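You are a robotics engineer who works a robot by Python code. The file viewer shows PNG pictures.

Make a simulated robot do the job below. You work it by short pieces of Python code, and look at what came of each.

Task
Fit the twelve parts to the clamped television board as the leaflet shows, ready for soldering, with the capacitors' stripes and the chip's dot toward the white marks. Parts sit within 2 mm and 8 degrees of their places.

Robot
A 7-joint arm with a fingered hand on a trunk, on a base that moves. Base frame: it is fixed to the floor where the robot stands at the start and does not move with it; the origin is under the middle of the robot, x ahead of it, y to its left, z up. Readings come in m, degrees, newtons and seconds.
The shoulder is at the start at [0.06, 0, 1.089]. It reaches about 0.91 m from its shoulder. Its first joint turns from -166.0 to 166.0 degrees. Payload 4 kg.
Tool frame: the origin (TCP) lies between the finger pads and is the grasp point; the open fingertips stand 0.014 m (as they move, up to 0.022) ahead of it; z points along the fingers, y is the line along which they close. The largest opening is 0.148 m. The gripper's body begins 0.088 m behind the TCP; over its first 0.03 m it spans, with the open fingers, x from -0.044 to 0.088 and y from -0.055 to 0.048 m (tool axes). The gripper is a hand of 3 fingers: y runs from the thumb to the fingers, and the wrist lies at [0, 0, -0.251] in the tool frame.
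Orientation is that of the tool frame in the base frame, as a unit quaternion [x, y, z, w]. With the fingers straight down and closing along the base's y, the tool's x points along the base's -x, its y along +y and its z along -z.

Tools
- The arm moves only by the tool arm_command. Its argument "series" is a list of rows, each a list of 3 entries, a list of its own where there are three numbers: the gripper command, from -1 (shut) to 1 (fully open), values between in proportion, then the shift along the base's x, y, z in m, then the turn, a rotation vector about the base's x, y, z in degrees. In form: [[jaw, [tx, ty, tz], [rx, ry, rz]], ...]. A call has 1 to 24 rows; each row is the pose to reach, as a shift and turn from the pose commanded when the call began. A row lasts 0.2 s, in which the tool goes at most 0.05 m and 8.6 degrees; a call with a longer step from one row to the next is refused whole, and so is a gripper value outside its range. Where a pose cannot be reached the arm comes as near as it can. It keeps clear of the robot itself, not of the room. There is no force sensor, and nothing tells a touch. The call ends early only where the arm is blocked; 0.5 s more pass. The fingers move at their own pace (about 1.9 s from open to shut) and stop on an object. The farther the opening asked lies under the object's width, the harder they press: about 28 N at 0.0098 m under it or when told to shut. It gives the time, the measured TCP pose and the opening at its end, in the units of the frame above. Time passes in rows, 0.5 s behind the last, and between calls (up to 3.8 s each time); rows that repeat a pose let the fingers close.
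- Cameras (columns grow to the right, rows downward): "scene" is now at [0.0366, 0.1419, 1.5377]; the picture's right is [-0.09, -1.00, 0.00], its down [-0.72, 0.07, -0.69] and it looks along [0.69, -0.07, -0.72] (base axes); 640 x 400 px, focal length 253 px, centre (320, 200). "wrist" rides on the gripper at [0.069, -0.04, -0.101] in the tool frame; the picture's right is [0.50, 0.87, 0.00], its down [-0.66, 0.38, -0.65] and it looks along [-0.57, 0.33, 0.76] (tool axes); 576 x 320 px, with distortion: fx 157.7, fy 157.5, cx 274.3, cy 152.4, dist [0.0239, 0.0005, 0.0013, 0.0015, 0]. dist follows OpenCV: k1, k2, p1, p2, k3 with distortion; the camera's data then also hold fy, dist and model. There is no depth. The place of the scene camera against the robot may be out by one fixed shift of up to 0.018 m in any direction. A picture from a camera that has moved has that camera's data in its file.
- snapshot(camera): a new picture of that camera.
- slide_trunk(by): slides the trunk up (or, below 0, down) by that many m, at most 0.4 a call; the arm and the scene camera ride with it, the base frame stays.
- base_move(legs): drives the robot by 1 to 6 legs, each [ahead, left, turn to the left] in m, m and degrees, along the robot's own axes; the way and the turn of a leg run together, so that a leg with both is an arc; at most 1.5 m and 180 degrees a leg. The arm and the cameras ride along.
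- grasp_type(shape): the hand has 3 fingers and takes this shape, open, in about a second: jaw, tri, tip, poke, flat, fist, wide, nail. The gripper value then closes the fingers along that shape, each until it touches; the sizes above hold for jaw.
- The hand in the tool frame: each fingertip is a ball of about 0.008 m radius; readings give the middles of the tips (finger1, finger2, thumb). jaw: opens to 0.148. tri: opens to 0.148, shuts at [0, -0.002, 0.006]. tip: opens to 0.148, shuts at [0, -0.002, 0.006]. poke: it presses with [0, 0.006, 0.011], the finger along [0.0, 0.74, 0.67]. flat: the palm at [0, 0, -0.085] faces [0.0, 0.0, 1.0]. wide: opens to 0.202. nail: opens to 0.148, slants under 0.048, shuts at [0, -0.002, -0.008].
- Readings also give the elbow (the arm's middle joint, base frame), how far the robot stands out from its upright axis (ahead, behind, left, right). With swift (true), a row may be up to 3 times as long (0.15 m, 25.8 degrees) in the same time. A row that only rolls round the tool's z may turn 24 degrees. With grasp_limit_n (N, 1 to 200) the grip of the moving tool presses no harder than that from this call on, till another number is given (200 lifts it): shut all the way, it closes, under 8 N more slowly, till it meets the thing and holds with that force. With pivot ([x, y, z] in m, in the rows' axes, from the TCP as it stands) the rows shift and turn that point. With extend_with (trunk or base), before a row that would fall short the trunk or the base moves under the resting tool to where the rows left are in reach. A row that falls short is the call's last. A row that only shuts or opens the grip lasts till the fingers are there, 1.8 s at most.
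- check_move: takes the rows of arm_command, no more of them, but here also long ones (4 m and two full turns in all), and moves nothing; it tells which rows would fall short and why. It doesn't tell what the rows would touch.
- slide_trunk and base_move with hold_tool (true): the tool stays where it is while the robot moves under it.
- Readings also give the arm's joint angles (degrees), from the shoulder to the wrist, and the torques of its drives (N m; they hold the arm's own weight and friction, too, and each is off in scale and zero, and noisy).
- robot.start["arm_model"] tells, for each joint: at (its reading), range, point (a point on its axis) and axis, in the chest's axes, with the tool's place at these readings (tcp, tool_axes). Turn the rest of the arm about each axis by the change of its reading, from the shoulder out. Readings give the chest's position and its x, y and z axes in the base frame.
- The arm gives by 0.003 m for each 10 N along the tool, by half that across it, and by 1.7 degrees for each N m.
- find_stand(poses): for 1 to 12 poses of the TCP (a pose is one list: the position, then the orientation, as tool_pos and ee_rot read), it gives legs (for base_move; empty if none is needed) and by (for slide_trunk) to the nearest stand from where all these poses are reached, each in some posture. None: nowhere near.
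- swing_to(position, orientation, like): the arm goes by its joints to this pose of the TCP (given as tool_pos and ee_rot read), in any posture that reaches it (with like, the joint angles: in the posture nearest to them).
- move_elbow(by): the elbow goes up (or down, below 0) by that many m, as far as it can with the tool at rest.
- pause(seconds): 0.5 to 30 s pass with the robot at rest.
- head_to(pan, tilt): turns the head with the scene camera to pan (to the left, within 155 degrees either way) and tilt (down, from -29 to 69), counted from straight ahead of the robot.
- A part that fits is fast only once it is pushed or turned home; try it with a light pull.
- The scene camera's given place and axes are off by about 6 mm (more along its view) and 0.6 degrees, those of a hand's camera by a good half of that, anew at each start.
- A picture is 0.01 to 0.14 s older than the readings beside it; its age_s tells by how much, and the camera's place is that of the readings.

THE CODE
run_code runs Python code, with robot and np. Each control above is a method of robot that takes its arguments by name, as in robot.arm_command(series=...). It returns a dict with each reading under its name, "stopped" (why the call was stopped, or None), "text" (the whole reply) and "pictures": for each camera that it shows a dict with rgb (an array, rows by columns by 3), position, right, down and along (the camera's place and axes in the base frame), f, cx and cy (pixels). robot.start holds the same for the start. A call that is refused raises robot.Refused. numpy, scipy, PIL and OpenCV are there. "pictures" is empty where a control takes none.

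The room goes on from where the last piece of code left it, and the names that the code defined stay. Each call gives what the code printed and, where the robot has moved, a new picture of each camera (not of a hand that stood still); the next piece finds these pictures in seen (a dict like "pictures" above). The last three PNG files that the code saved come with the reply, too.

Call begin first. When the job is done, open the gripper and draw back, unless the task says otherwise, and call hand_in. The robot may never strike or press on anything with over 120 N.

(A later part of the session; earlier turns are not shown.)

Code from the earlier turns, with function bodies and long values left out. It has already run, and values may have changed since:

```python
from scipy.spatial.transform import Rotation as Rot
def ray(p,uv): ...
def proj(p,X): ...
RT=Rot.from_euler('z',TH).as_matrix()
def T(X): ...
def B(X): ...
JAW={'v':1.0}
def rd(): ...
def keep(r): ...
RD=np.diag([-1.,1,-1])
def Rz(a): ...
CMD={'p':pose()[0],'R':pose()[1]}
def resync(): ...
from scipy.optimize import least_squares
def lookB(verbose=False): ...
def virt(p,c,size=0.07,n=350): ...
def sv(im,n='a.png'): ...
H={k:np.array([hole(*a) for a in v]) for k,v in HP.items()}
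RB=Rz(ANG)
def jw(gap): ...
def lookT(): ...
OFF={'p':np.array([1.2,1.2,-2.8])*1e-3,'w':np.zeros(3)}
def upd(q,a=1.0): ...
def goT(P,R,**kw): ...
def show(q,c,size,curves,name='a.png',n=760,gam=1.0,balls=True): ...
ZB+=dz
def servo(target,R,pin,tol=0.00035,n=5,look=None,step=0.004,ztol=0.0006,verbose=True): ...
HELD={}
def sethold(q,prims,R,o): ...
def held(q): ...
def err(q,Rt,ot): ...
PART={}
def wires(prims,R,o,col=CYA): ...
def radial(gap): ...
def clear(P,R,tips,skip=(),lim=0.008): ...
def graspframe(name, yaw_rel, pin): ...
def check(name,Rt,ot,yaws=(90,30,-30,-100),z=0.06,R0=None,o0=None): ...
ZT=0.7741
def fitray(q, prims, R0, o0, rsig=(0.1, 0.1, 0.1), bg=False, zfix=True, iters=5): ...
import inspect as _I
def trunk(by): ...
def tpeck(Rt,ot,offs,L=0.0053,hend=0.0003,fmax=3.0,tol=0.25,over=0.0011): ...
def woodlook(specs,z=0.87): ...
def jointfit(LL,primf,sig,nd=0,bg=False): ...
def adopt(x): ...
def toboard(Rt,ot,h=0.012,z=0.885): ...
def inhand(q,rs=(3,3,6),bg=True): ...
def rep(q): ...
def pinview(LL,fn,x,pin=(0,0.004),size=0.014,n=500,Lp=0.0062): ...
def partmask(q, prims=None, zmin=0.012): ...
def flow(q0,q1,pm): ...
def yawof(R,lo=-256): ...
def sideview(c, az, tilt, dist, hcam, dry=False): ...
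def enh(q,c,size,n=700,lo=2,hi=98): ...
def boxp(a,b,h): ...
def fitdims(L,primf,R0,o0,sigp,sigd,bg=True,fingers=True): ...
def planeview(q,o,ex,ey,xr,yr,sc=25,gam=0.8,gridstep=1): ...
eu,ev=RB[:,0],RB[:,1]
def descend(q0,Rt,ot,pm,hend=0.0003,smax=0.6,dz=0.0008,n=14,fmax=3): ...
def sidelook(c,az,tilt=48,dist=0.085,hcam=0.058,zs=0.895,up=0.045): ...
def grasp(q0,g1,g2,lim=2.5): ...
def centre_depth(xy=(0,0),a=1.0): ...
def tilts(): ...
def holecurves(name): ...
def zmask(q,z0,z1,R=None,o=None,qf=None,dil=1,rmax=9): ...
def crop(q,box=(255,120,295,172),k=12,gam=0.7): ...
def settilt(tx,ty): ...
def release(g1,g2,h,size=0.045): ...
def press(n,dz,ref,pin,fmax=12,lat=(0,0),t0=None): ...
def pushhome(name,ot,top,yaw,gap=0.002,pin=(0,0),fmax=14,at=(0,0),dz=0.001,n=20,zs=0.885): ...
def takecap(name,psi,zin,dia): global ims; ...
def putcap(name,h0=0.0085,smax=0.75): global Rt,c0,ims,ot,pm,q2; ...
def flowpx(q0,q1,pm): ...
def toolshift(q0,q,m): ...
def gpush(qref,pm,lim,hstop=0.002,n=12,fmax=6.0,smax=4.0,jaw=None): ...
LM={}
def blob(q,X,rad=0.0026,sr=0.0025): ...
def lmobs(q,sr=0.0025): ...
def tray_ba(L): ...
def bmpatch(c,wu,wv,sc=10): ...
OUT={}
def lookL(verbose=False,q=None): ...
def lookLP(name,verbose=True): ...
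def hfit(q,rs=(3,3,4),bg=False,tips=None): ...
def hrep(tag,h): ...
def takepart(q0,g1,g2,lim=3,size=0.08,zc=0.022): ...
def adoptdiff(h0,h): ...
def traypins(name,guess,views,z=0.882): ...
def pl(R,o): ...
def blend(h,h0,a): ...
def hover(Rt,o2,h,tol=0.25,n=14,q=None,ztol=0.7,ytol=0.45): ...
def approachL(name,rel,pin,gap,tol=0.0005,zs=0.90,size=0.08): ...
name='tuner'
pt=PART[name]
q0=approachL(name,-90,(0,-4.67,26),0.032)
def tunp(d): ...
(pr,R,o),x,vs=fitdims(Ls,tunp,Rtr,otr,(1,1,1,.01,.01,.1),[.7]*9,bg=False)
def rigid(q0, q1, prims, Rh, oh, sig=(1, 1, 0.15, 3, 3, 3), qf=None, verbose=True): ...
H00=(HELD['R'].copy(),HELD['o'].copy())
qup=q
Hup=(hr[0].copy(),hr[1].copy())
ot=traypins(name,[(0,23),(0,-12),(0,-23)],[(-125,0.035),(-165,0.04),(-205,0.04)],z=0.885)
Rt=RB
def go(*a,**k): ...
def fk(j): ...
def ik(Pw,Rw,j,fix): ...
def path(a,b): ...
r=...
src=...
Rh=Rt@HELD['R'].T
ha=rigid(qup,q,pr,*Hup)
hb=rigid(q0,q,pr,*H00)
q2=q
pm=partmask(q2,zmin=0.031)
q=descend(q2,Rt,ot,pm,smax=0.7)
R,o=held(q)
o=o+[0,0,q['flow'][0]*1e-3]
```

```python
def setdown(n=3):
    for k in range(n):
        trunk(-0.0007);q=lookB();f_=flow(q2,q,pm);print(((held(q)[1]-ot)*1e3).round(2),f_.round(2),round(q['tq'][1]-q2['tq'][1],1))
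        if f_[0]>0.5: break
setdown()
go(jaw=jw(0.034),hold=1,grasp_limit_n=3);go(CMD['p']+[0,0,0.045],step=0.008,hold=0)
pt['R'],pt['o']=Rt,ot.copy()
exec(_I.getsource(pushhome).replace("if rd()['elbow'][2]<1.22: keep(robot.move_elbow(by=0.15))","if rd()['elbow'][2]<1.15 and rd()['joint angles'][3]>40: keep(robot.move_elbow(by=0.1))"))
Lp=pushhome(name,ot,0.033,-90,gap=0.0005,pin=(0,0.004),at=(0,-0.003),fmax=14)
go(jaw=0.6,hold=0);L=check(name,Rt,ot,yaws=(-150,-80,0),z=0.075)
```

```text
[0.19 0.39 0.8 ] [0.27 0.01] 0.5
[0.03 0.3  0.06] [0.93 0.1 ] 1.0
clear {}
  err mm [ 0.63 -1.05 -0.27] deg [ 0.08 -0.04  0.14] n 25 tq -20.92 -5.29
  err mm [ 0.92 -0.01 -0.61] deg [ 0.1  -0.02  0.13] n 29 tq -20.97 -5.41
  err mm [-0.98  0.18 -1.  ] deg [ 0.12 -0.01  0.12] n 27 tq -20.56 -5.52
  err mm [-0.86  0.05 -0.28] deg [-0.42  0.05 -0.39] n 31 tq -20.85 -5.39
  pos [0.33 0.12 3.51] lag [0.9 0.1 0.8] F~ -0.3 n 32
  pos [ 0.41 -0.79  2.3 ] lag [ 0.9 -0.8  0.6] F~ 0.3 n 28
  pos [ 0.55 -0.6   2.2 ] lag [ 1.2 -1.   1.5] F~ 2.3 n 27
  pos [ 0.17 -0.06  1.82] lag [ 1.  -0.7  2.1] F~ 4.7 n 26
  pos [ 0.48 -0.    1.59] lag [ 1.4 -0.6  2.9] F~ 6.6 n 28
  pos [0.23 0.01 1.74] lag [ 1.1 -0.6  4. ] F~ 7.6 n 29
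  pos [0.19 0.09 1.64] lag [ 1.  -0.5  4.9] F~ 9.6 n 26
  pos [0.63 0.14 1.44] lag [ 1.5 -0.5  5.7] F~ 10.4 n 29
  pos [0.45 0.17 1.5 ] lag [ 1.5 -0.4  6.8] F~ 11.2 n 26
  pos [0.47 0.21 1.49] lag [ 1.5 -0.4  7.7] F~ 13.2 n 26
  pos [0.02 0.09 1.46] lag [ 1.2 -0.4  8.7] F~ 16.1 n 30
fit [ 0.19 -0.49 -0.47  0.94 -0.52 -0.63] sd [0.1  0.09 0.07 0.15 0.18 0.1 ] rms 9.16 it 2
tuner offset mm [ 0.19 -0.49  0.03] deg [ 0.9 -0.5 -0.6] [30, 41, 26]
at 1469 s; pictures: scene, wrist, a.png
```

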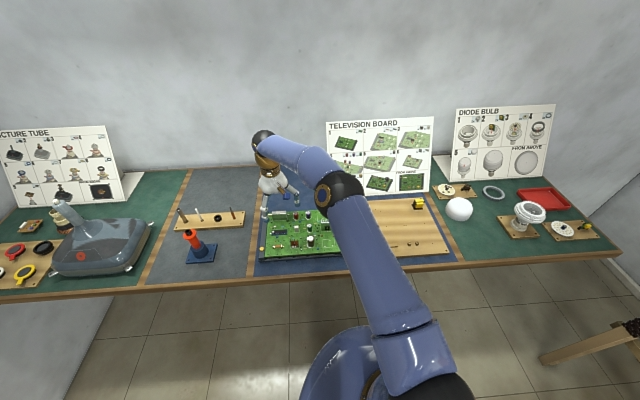

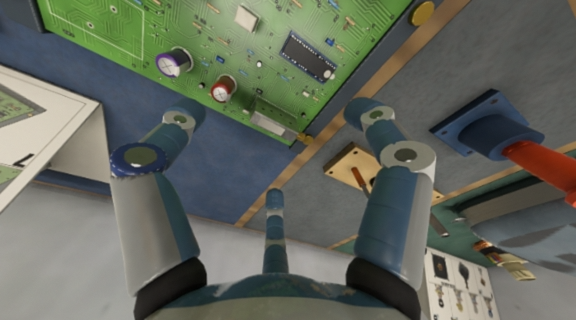

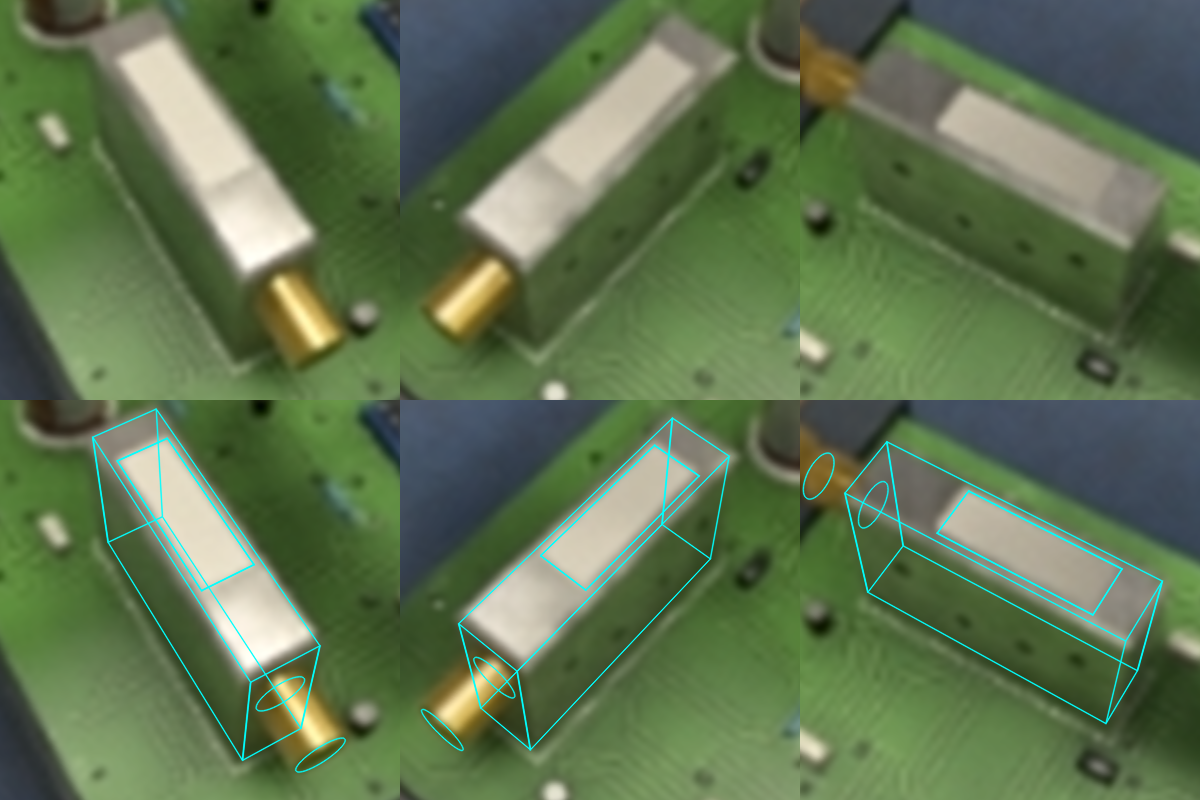

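```python
go([0.79,0.15,0.90],hold=0)
name='fly';pt=PART[name]
so=PART['sink']['tray'][1]+0.00745*eu;to_=PART['tuner']['tray'][1]+0.00085*eu;print(so,to_,2*so-to_,2*to_-so,PART['trafo']['o'])
pt['o']=np.r_[(2*so-to_)[:2],ZT+0.0015];pt['seat']=0.0015;pt['tray']=(pt['R'].copy(),pt['o'].copy())
Rh=RB@Rz(-120)@RD;pin=np.array([2.99,-1.72,38]);print('board clearance',clear(np.r_[OUT['fly'][:2],ZB+0.0015]-Rh@pin*1e-3,Rh,radial(0.049),[name]))
r=robot.check_move(series=[[JAW['v'],[float(v) for v in B(np.array([0.8415,-0.1282,0.90])-CMD['p'])],[0,0,0]]]);print(r['text'][:200])
q0=approachL(name,-120,pin,0.049,size=0.10,zs=0.89);print(rd()['joint angles'])
```

```text
[ 0.8404 -0.2022  0.7757] [ 0.8395 -0.2761  0.7762] [ 0.8414 -0.1283  0.7751] [ 0.8385 -0.35    0.7768] [ 0.8384 -0.3498  0.7757]
board clearance {('sink', 2): np.float64(0.5)}
every row is in reach
fingertips at the last pose, as now bent (base frame): [[0.776, 0.134, 0.894], [0.888, 0.166, 0.895], [0.861, 0.054, 0.894]]
clear tray {('fly', 0): np.float64(4.6), ('fly', 1): np.float64(4.8), ('fly', 2): np.float64(4.6)}
lookL ['choke', 'red', 'red', 'big', 'big', 'scr'] [-0.36 -1.14  0.2 ] 0.9
  LP ['choke'] [-0.15 -0.22  0.52] part vs landmarks [-0.52 -0.19  0.  ] 0.4
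  LP ['choke'] [-0.02 -0.36  0.3 ] part vs landmarks [-0.23  0.28  0.  ] 0.4
  err mm [0.34 0.33 1.59] deg [-0.03 -0.17 -0.21] n 1 tq -20.69 -5.05
  LP ['choke'] [ 0.44 -0.08 -0.4 ] part vs landmarks [-0.1  -0.01  0.  ] 0.4
  err mm [0.43 0.42 0.16] deg [-0.05 -0.21 -0.19] n 1 tq -20.51 -4.93
  LP ['choke'] [ 0.81 -0.25 -0.55] part vs landmarks [-0.36  0.09  0.  ] 0.7
  err mm [ 0.06 -0.56 -0.05] deg [0.04 0.34 0.28] n 1 tq -20.64 -4.88
  LP ['choke'] [-0.13  0.2   0.35] part vs landmarks [-0.18 -0.26  0.  ] 0.3
  err mm [-0.3   0.43 -0.03] deg [-0.03 -0.21 -0.31] n 1 tq -19.72 -5.13
  LP ['choke'] [-0.07  0.15 -0.57] part vs landmarks [ 0.56 -0.21  0.  ] 0.2
  err mm [-0.58 -0.5   0.18] deg [-0.05  0.36  0.25] n 1 tq -20.6 -4.93
  LP ['choke'] [ 0.23 -0.01  0.42] part vs landmarks [-0.59 -0.16  0.  ] 0.8
  err mm [-0.08 -0.46  0.34] deg [-0.03 -0.16 -0.24] n 1 tq -19.91 -4.98
in hand [ 3.1574 -1.2878 38.3439]
[17.8, 66.0, 26.9, 55.5, -27.5, 63.7, -51.9]
at 1483 s; pictures: scene, wrist, a.png
```

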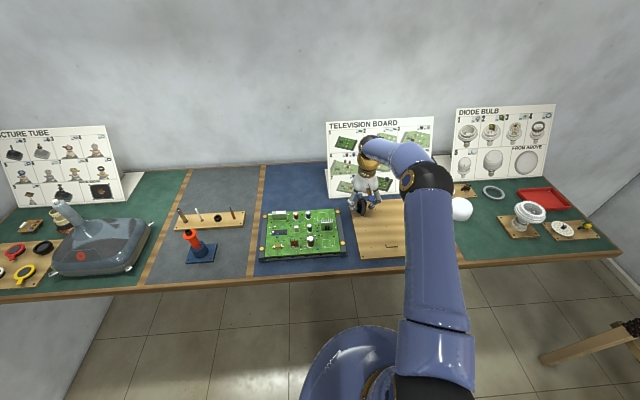

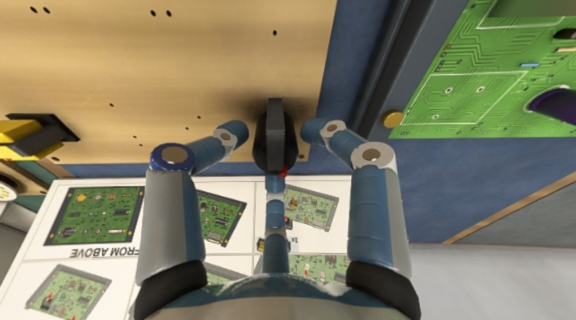

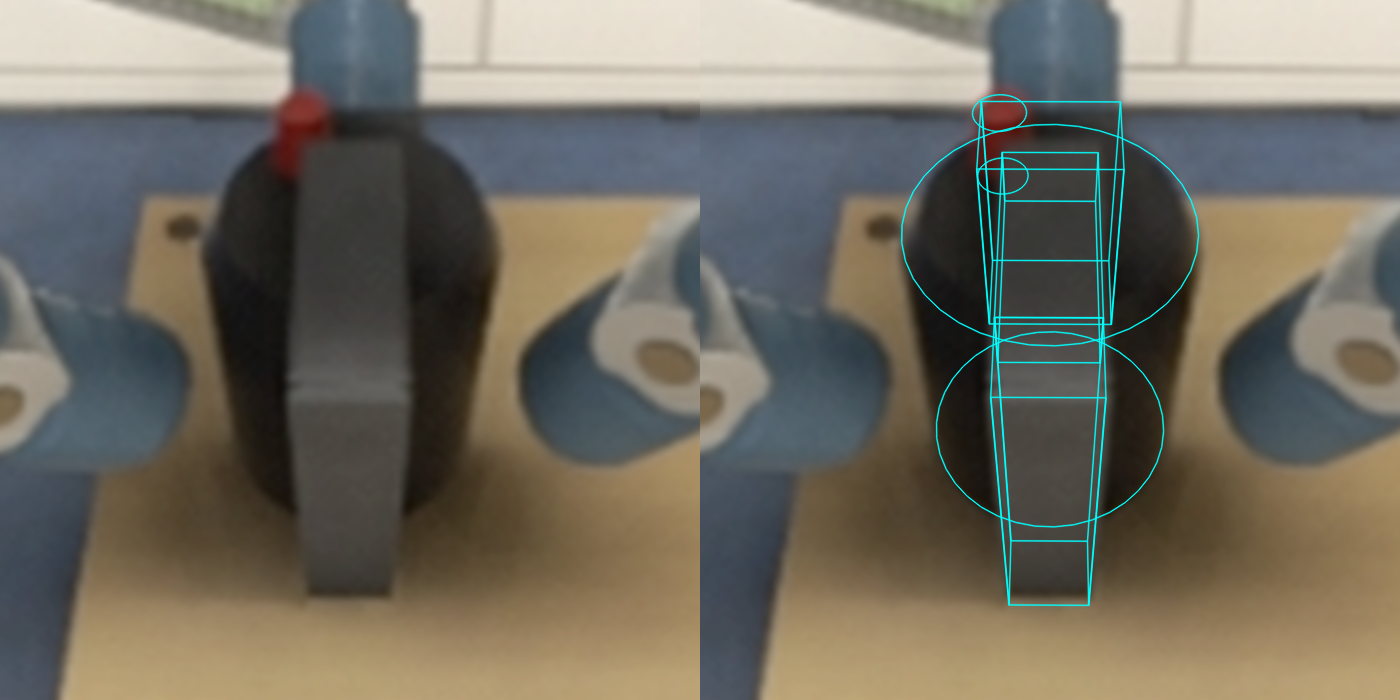

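```python
for k in('sink','tuner'):
    R_,o_=PART[k]['tray']
    for i,p_ in enumerate(PART[k]['pins']): LM[k,i]=np.r_[(o_+R_@np.r_[p_,0]*1e-3)[:2],ZT]
pin=np.array([2.99,-1.72,42]);print('board clearance',clear(np.r_[OUT['fly'][:2],ZB+0.0015]-Rh@pin*1e-3,Rh,radial(0.046),[name]))
RG,PG=graspframe(name,-120,pin)
q=servo(pt['o'],RG,PG,tol=0.0005,ztol=0.0012,n=6,look=lambda:lookL(True));q0=q
R2,o2,v=fitray(q,pt['prims'],pt['R'],pt['o']);print('part fit vs landmarks',((o2-pt['o'])*1e3).round(2))
sethold(q,pt['prims'],pt['R'],pt['o']);HELD['name']=name;print('in hand',HELD['o']*1e3);H00=(HELD['R'].copy(),HELD['o'].copy())
h0,h,q=takepart(q0,0.043,0.034,lim=5,size=0.10,zc=0.028);rigid(q0,q,pt['prims'],*H00);qup=q
```

```text
board clearance {('sink', 2): np.float64(4.1)}
lookL ['choke', 'sink', 'sink', 'tuner', 'tuner', 'tuner'] [ 0.43 -0.59 -0.48] 1.1
  err mm [ 0.25 -0.61 -0.26] deg [-0.06 -0.14 -0.32] n 6 tq -20.14 -4.89
lookL ['choke', 'sink', 'sink', 'tuner', 'tuner', 'tuner'] [ 0.13 -0.05  0.3 ] 0.6
  err mm [ 0.53  0.49 -0.26] deg [ 0.41 -0.16  0.17] n 6 tq -20.39 -4.92
lookL ['choke', 'sink', 'sink', 'tuner', 'tuner', 'tuner'] [-0.87 -0.22 -0.73] 0.8
  err mm [-0.12  0.27  0.17] deg [-0.07 -0.07  0.19] n 6 tq -20.45 -5.23
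part fit vs landmarks [-0.29 -0.25  0.  ]
in hand [ 2.7461 -1.8879 42.1683]
before o [-0.17 -0.05  0.  ] turn [-0.36 -0.3   0.3 ] rms 5.9 [[23.6, 14.9, 5.1], [-24.0, 14.3, 5.9], [0.4, -27.7, 3.8]]
closed o [ 0.98 -0.46 -0.  ] turn [-1.74 -2.6  -0.21] rms 6.9 [[23.6, 14.9, 5.1], [-24.0, 14.3, 5.9], [0.4, -27.7, 3.8]]
gap 0.0439
lift o [ 1.2  -0.67 -0.  ] turn [-1.91 -2.7  -0.2 ] rms 6.7 [[23.6, 14.9, 5.1], [-22.7, 13.5, 4.8], [-0.2, -29.2, 5.1]]
lift o [ 1.99 -1.38 -0.01] turn [-1.11 -1.67 -0.33] rms 7.4 [[23.6, 14.9, 5.1], [-22.7, 13.5, 4.8], [-0.2, -29.2, 5.1]]
up o [ 1.4 -0.9 -0. ] turn [-1.37 -1.98 -0.38] rms 8.1 [[23.6, 14.9, 5.1], [-22.7, 13.5, 4.8], [-0.2, -29.2, 5.1]]
rigid [ 1.64 -1.38  0.55 -1.38 -3.05 -0.6   0.92] sd [0.13 0.09 0.09 0.09 0.12 0.08] 2197
at 1493 s; pictures: scene, wrist, a.png
```

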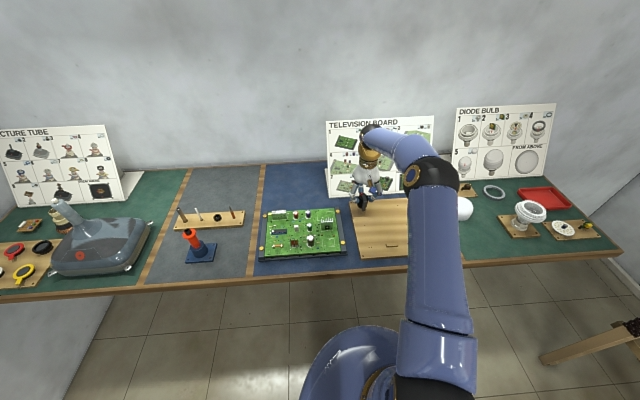

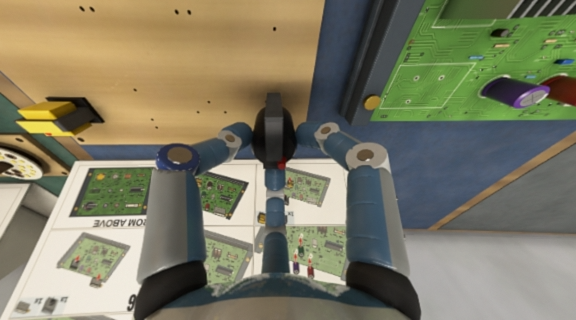

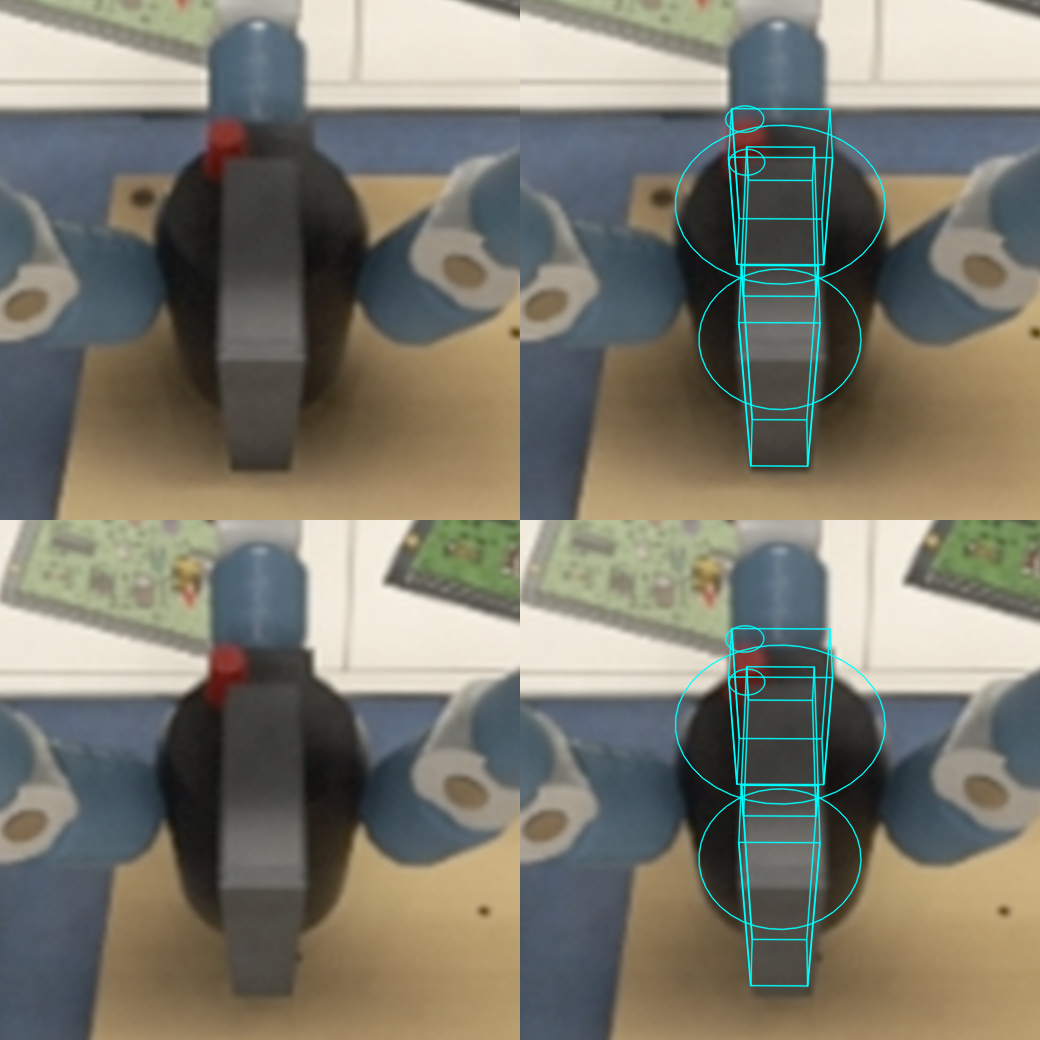

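```python
pr=pt['prims'];HELD['R'],HELD['o']=rigid(q0,q,pr,*H00,sig=(2,2,.5,5,5,3));Hup=(HELD['R'].copy(),HELD['o'].copy())
hrep('up',hfit(q));print(HELD['o']*1e3,tilts())
a=show(q0,q0['P']+q0['R']@H00[1]+[0,0,0.028],0.10,wires(pr,q0['R']@H00[0],q0['P']+q0['R']@H00[1]),name=None,n=600,gam=0.6,balls=False)
b=show(q,held(q)[1]+[0,0,0.028],0.10,wires(pr,*held(q)),name=None,n=600,gam=0.6,balls=False);sv(np.vstack([a,b]))
keep(robot.pause(seconds=3));q=lookT();rigid(qup,q,pr,*Hup);
```

```text
rigid [ 2.64 -1.97  2.93  0.97  0.93 -0.7   0.89] sd [0.13 0.09 0.12 0.1  0.13 0.08] 2197
up o [-1.57  0.46  0.  ] turn [-1.13 -1.83  0.9 ] rms 7.5 [[23.6, 14.9, 5.1], [-22.7, 13.5, 4.8], [-0.2, -29.2, 5.1]]
[ 5.3826 -3.8537 45.0967] (array([-1.,  1.]), np.float64(-30.5))
rigid [ 0.03  0.   -0.01 -0.    0.04 -0.    1.  ] sd [0.09 0.07 0.08 0.08 0.1  0.07] 2161
at 1496 s; pictures: scene, wrist, a.png
```

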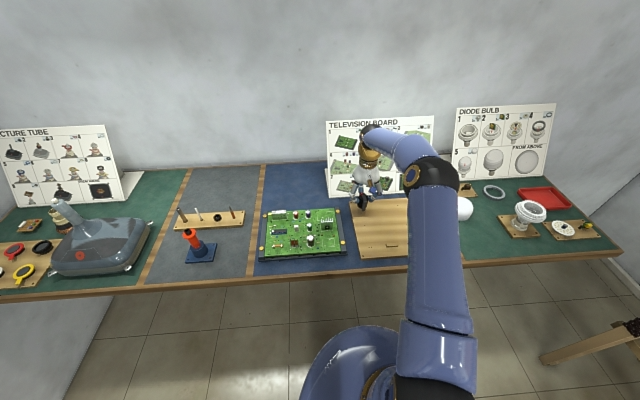

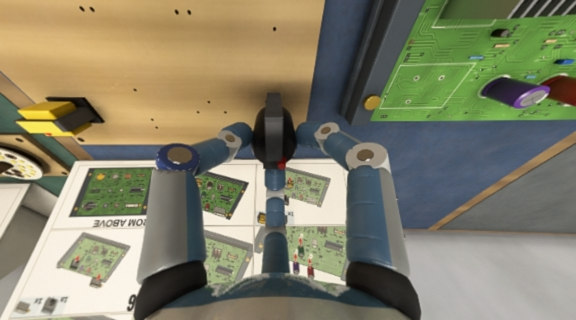

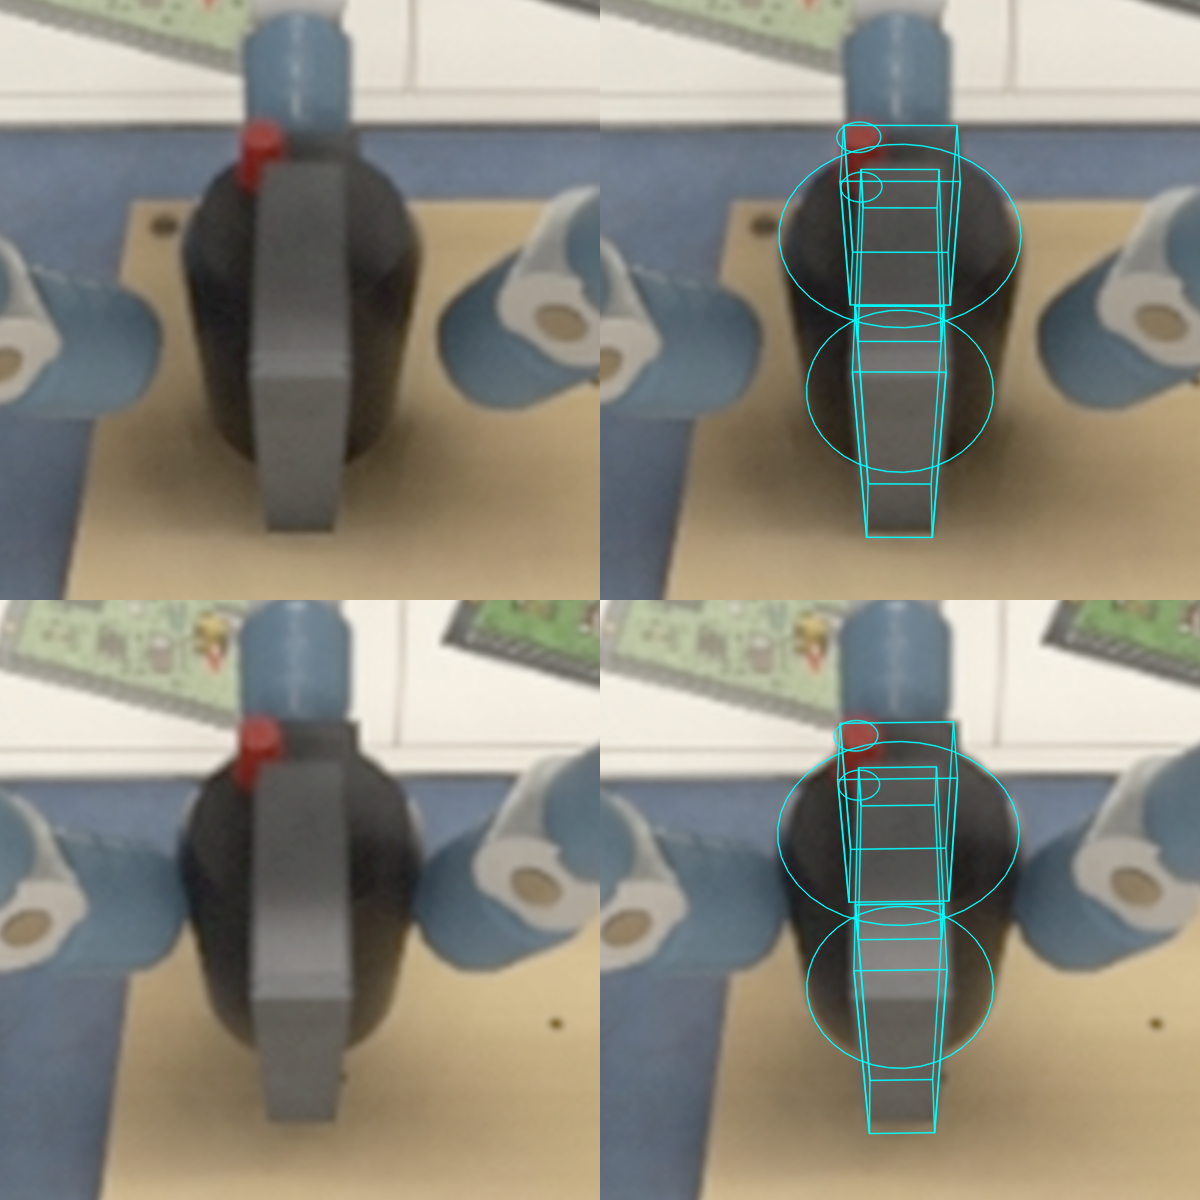

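```python
V0=virt(q0,q0['P']+q0['R']@H00[1]+[0,0,0.028],0.10,600);V1=virt(qup,qup['P']+qup['R']@Hup[1]+[0,0,0.028],0.10,600)
p0=np.array([(259,135),(262,164),(342,164),(251,377),(349,377),(266,531),(334,531),(358,125)],float);p1=np.array([(257,134),(261,163),(341,163),(251,397),(351,397),(269,521),(336,521),(358,122)],float)
zs_=np.array([56.4,54.2,54.2,54,54,1,1,45.8])*1e-3
R0w,o0w=q0['R']@H00[0],q0['P']+q0['R']@H00[1];rr=ray(V0,p0);Xw=V0['position']+rr*((o0w[2]+zs_-V0['position'][2])/rr[:,2])[:,None];Xm=(Xw-o0w)@R0w;print((Xm*1e3).round(1).tolist())
def pose(x): return Rot.from_rotvec(x[3:],degrees=True).as_matrix()@H00[0],H00[1]+x[:3]*1e-3
def f(x):
    Rh_,oh=pose(x);return np.r_[((proj(V1,qup['P']+(Xm@Rh_.T+oh)@qup['R'].T)-p1)/1.2).ravel(),x[2]/0.7]
s=least_squares(f,np.zeros(6));print(s.x.round(2),s.fun.round(1));HELD['R'],HELD['o']=pose(s.x)
src=_I.getsource(rigid).replace("qf=None,","qf=None,x0=None,").replace("np.r_[np.zeros(6),1]","np.r_[np.zeros(6) if x0 is None else x0,1]");exec(src)
hr=rigid(q0,qup,pr,*H00,sig=(3,3,.5,8,8,3),x0=s.x);hrep('model fit',hfit(qup));hrep('baseline',(h0[0]@H00[0].T@HELD['R'],h0[1]-H00[1]+HELD['o'],0))
show(qup,held(qup)[1]+[0,0,0.028],0.10,wires(pr,*held(qup)),n=700,gam=0.6,balls=False);
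```

```text
[[5.9, -8.9, 56.4], [5.5, -5.1, 54.2], [-6.2, -5.2, 54.2], [5.7, 30.8, 54.0], [-6.0, 30.7, 54.0], [5.7, 29.5, 1.0], [-6.0, 29.5, 1.0], [-9.6, -22.8, 45.8]]
[ 1.71 -1.62  1.11 -1.01 -2.43 -0.18] [-0.   1.1 -0.5  2.2  1.1  1.7  0.5 -0.6 -0.6 -1.1 -0.6  1.  -0.3  0.6  0.5 -5.1  1.6]
Traceback (most recent call last):
  File "code182", line 9, in <module>
    src=_I.getsource(rigid).replace("qf=None,","qf=None,x0=None,").replace("np.r_[np.zeros(6),1]","np.r_[np.zeros(6) if x0 is None else x0,1]");exec(src)
        ~~~~~~~~~~~~^^^^^^^
OSError: could not get source code
at 1496 s; pictures: none, as the robot has not moved
```

```python
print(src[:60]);src=src.replace("qf=None,","qf=None,x0=None,").replace("np.r_[np.zeros(6),1]","np.r_[np.zeros(6) if x0 is None else x0,1]");exec(src);RIGSRC=src
def f(x):
    Rh_,oh=pose(x);return np.r_[((proj(V1,qup['P']+(Xm@Rh_.T+oh)@qup['R'].T)-p1)/1.2)[:7].ravel(),x[2]/0.7]
s=least_squares(f,np.zeros(6));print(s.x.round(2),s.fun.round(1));HELD['R'],HELD['o']=pose(s.x)
hr=rigid(q0,qup,pr,*H00,sig=(3,3,.5,8,8,3),x0=s.x);hrep('model fit',hfit(qup));hrep('baseline',(h0[0]@H00[0].T@HELD['R'],h0[1]-H00[1]+HELD['o'],0))
show(qup,held(qup)[1]+[0,0,0.028],0.10,wires(pr,*held(qup)),n=700,gam=0.6,balls=False);
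```

```text
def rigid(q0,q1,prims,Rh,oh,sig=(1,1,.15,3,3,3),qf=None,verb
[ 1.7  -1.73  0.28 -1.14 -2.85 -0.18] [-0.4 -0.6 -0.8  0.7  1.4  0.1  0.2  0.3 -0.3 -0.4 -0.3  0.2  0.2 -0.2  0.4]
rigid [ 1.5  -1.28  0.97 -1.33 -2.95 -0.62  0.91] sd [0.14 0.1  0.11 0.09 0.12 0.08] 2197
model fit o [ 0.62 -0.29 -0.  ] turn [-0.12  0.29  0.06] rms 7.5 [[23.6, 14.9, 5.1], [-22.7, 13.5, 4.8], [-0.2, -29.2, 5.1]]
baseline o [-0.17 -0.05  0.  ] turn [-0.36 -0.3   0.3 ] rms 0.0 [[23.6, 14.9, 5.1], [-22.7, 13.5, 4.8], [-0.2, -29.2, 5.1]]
at 1496 s; pictures: a.png
```

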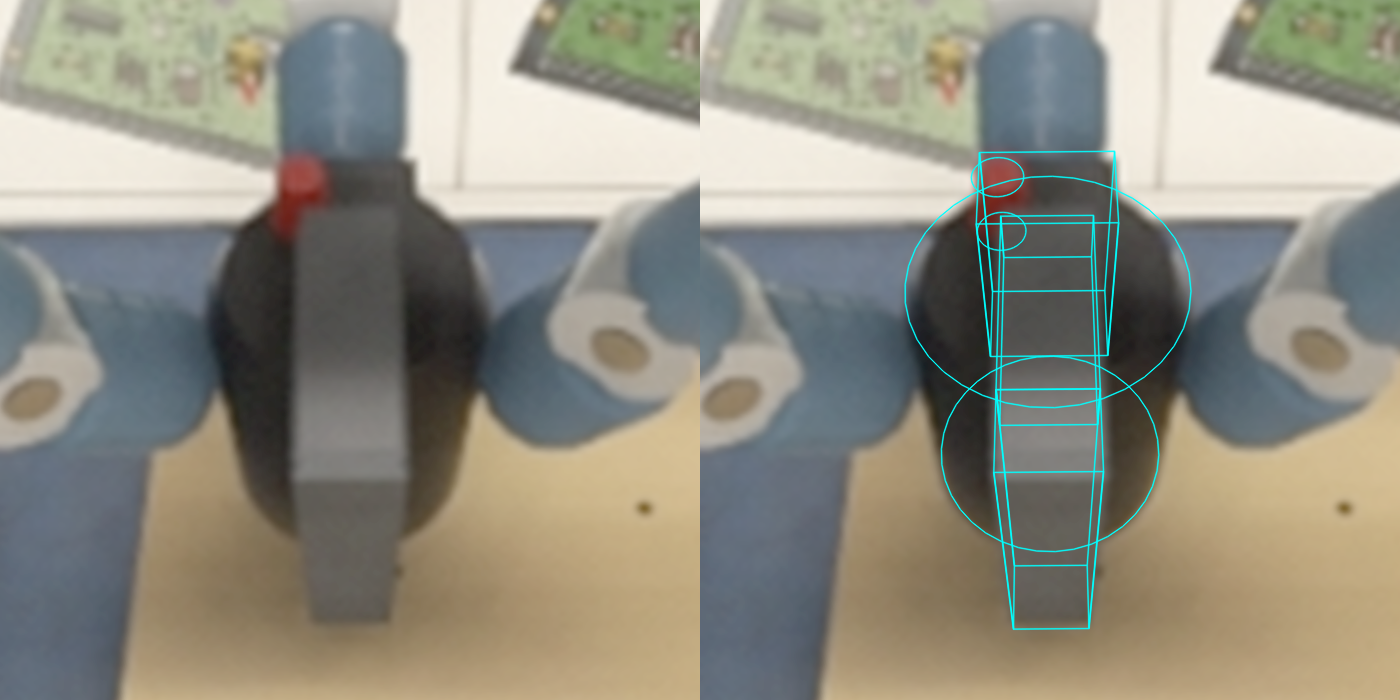

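```python
import inspect as pyinspect, linecache, gc, types
fs=[o for o in gc.get_objects() if isinstance(o,types.FunctionType) and o.__name__=='inspect']
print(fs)
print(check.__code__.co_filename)
hits=[]
for k,v in linecache.cache.items():
    if len(v)==4:
        s=''.join(v[2])
        if 'def inspect' in s or 'def pushhome' in s: hits.append((k,s))
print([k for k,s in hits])
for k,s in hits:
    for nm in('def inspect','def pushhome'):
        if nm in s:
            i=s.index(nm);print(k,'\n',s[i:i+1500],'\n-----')
```

```text
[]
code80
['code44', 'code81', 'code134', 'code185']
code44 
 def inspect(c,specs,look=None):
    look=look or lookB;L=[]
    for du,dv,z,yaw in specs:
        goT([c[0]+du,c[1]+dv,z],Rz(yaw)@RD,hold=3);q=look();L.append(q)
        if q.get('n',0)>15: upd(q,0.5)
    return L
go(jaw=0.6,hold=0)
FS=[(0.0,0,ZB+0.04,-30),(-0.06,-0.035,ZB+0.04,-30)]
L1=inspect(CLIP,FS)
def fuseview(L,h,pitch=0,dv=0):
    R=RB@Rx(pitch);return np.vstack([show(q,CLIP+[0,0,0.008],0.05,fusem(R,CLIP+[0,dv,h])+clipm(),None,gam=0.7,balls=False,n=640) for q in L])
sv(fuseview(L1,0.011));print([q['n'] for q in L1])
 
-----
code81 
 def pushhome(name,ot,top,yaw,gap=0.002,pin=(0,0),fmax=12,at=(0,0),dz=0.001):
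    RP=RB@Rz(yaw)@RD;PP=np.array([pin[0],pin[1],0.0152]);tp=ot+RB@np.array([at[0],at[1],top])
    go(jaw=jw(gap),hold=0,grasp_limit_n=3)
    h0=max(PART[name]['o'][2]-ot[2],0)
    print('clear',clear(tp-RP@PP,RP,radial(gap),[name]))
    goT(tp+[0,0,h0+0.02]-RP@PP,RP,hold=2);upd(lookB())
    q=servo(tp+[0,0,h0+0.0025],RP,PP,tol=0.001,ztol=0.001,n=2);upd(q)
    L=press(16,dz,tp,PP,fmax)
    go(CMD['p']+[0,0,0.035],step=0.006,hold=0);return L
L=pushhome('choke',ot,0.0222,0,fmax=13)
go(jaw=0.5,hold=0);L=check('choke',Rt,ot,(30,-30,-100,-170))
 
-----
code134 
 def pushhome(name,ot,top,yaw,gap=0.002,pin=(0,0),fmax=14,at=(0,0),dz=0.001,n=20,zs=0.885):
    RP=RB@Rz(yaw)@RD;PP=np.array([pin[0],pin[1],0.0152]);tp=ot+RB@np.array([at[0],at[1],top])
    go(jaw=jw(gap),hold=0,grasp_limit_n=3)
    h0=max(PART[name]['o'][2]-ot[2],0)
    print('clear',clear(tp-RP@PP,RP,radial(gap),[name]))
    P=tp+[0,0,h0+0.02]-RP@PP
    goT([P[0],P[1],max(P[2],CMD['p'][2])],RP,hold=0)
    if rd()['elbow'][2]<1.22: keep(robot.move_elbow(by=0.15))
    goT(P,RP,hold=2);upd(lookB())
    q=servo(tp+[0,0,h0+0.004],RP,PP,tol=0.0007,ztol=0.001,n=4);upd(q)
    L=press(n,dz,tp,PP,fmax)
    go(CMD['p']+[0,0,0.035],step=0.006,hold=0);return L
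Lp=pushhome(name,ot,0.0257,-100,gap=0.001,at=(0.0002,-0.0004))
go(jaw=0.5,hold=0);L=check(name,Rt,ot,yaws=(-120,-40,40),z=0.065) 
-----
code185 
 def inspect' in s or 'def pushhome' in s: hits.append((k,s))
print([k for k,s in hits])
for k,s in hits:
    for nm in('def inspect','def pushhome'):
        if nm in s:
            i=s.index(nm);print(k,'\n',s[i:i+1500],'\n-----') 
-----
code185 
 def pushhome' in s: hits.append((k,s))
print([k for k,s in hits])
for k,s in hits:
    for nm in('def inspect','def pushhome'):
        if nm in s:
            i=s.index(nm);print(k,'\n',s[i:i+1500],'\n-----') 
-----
at 1496 s; pictures: none, as the robot has not moved
```

```python
def inspect(c,specs,look=None):
    look=look or lookB;L=[]
    for du,dv,z,yaw in specs:
        goT([c[0]+du,c[1]+dv,z],Rz(yaw)@RD,hold=3);q=look();L.append(q)
        if q.get('n',0)>15: upd(q,0.5)
    return L
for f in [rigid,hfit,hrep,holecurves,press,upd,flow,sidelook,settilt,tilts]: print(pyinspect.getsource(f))
print(CMD, rd()['joints'] if 'joints' in rd() else rd().keys(), OFF)
```

```text
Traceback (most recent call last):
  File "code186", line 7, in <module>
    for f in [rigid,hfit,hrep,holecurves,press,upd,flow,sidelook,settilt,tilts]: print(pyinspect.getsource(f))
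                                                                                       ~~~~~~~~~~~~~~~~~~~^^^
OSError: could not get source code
at 1496 s; pictures: none, as the robot has not moved
```

```python
print(CMD, {k:v for k,v in rd().items() if k not in('text','pictures')}, OFF)
```

```text
{'p': array([ 0.8458, -0.1291,  0.8466]), 'R': array([[-0.8585,  0.5128, -0.0017],
       [ 0.5128,  0.8585,  0.0016],
       [ 0.0023,  0.0005, -1.    ]])} {'stopped': None, 't': 1495.8, 'tool_pos': [0.8468, 0.1182, 0.8482], 'ee_rot': [0.122, 0.992, 0.0, 0.001], 'finger_gap': 0.0437, 'shape': 'jaw', 'fingertips': [[0.0236, 0.0149, 0.0051], [-0.0227, 0.0135, 0.0048], [-0.0002, -0.0292, 0.0051]], 'joint angles': [18.6, 63.1, 29.3, 55.1, -28.2, 67.6, -52.1], 'joint torques': [0.16, -21.02, 2.74, -5.52, -0.01, 0.06, -0.04], 'elbow': [0.5537, 0.0081, 1.1909], 'trunk travel left (down, up)': [-0.505, 0.085], 'robot x, y, heading': [0.1848, -0.0182, 16.8], 'stands out': [0.743, 0.345, 0.327, 0.289], 'chest position': [0.1813, -0.0175, 1.0677], 'chest axes': [[0.9574, 0.2887, -0.0003], [-0.2887, 0.9574, 0.0], [0.0003, 0.0001, 1.0]], 'head pan, tilt': [-5.4, 46.1]} {'p': array([-0.001 ,  0.0008, -0.    ]), 'w': array([-0.0016, -0.0017,  0.0014])}
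at 1496 s; pictures: none, as the robot has not moved
```

```python
Hup=(HELD['R'].copy(),HELD['o'].copy())
Rt=RB;ot=np.r_[OUT['fly'][:2],ZB+0.0015]
print(H['fly'],[ (RB.T@(h-OUT['fly'])*1e3).round(1) for h in H['fly']], pt['seat'])
go(CMD['p']+[-0.012,0,0.03],step=0.008,hold=0)
go([0.815,CMD['p'][1],0.905],step=0.012,hold=1)
print(rd()['joint angles'],rd()['finger_gap'])
Rh=Rt@HELD['R'].T;P=ot-Rh@HELD['o'];print(P,clear(P,Rh,rd()['fingertips'],['fly']))
goT([P[0],P[1],0.905],Rh,hold=2,step=0.025);q=lookB();upd(q);print(q['n'],rd()['joint angles'],rd()['finger_gap'])
R,o=held(q);show(q,o+[0,0,0.02],0.10,wires(HELD['prims'],R,o)+holecurves('fly'),gam=0.75,balls=False);err(q,Rt,ot)
```

```text
[[0.827  0.007  0.7895]
 [0.8053 0.0242 0.7895]
 [0.8049 0.0021 0.7895]] [array([13.2, -5.8,  0. ]), array([-8.8, 11.1,  0. ]), array([ -8.9, -11. ,   0. ])] 0.0015
[21.8, 53.1, 30.6, 65.1, -26.0, 68.4, -51.2] 0.0433
[0.8144 0.0051 0.8331] {('sink', 2): np.float64(6.7)}
Traceback (most recent call last):
  File "code188", line 8, in <module>
    goT([P[0],P[1],0.905],Rh,hold=2,step=0.025);q=lookB();upd(q);print(q['n'],rd()['joint angles'],rd()['finger_gap'])
                                                  ~~~~~^^
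  File "code22", line 22, in lookB
    p=snap();q=locate(cam0(p),BM,boardmask(p),verbose=verbose);q['P'],q['R']=toolpose(q);return q
  File "code22", line 9, in snap
    p=_snap(c)
  File "code7", line 32, in snap
    p['tp'],p['tR']=pose(); p['tips']=rd().get('fingertips')
                    ~~~~^^
TypeError: pose() missing 1 required positional argument: 'x'
at 1501 s; pictures: scene, wrist
```

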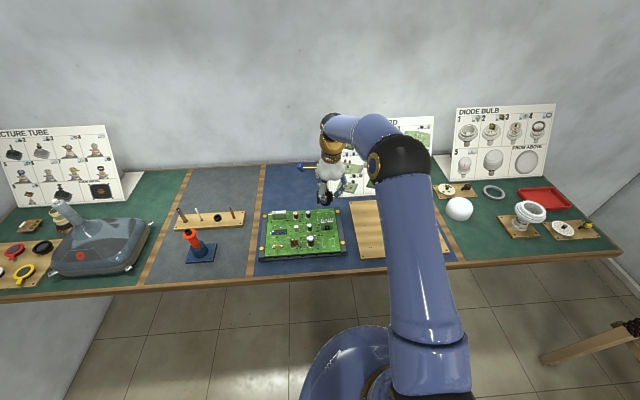

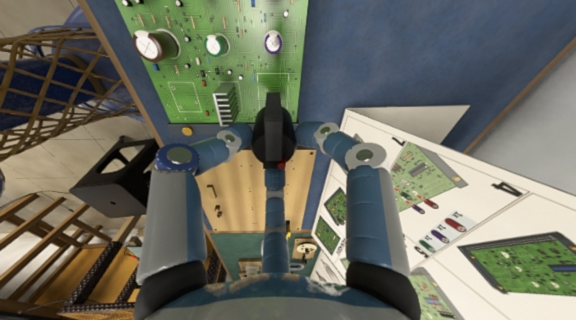

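```python
def pose():
    r=rd(); return T(r['tool_pos']), RT.T@Rot.from_quat(r['ee_rot']).as_matrix()
print(pose(),CMD)
q=lookB();upd(q);print(q['n'],rd()['joint angles'],rd()['finger_gap'])
R,o=held(q);show(q,o+[0,0,0.02],0.10,wires(HELD['prims'],R,o)+holecurves('fly'),gam=0.75,balls=False);err(q,Rt,ot)
```

```text
(array([0.8149, 0.0049, 0.9062]), array([[ 0.5097,  0.8603,  0.0086],
       [ 0.8588, -0.5094,  0.0549],
       [ 0.0516, -0.0206, -0.9985]])) {'p': array([0.8155, 0.0044, 0.905 ]), 'R': array([[ 0.5126,  0.8586,  0.0055],
       [ 0.8572, -0.5122,  0.0532],
       [ 0.0485, -0.0226, -0.9986]])}
34 [2.3, 50.1, 14.8, 65.9, -9.2, 64.5, 42.0] 0.0436
  part err mm [ 0.43 -0.08 72.27] deg [ 0.15 -0.02  0.19] tq -19.39 tips [[23.8, 13.0, 5.7], [-22.5, 12.8, 5.6], [-0.2, -29.2, 5.1]] t 1501.5
at 1501 s; pictures: a.png
```

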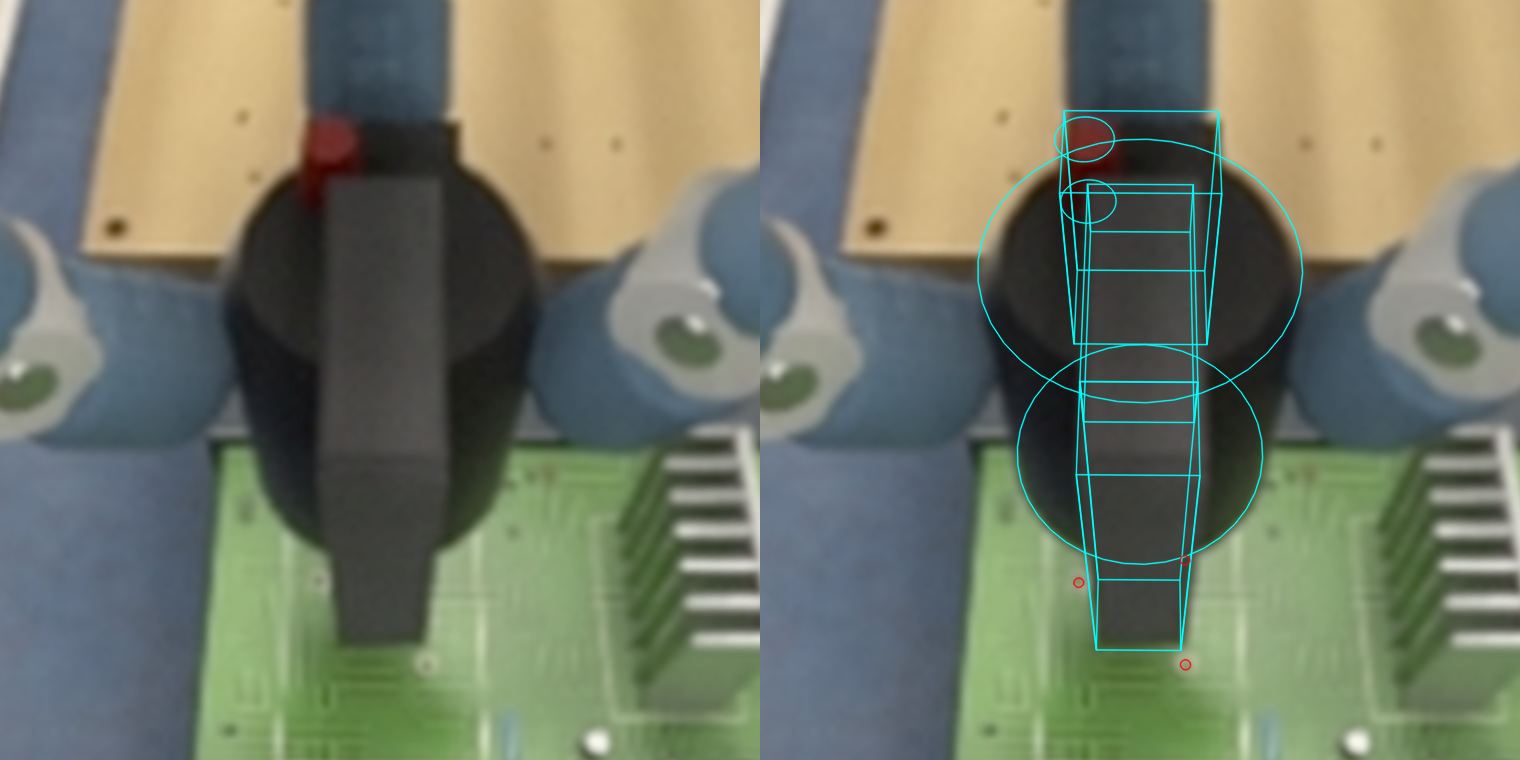

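```python
hr=rigid(qup,q,HELD['prims'],*Hup)
goT(P+[0,0,0.022],Rh,hold=3,step=0.015);q=lookB();upd(q);err(q,Rt,ot)
hr=rigid(qup,q,HELD['prims'],*Hup)
ims=[]
for qq in (q0,qup,q):
    R,o=(qq['R']@H00[0],qq['P']+qq['R']@H00[1]) if qq is q0 else held(qq)
    im=show(qq,o+R@[0,0,0.028],0.09,wires(HELD['prims'],R,o),gam=0.6,balls=False,name=None,n=500);ims.append(np.vstack([im[:,:500],im[:,500:]]))
sv(np.hstack(ims))
```

```text
rigid [-0.98  0.23  0.53 -0.52 -0.86 -0.13  0.8 ] sd [0.12 0.08 0.08 0.1  0.12 0.08] 2190
  part err mm [-1.16  0.2  21.56] deg [ 0.05  0.09 -0.25] tq -20.63 tips [[23.8, 13.0, 5.7], [-22.5, 12.8, 5.6], [-0.2, -29.2, 5.1]] t 1502.9
rigid [-0.25 -0.33  0.26 -0.1  -0.41 -0.08  0.7 ] sd [0.12 0.09 0.09 0.1  0.12 0.09] 2190
at 1503 s; pictures: scene, wrist, a.png
```

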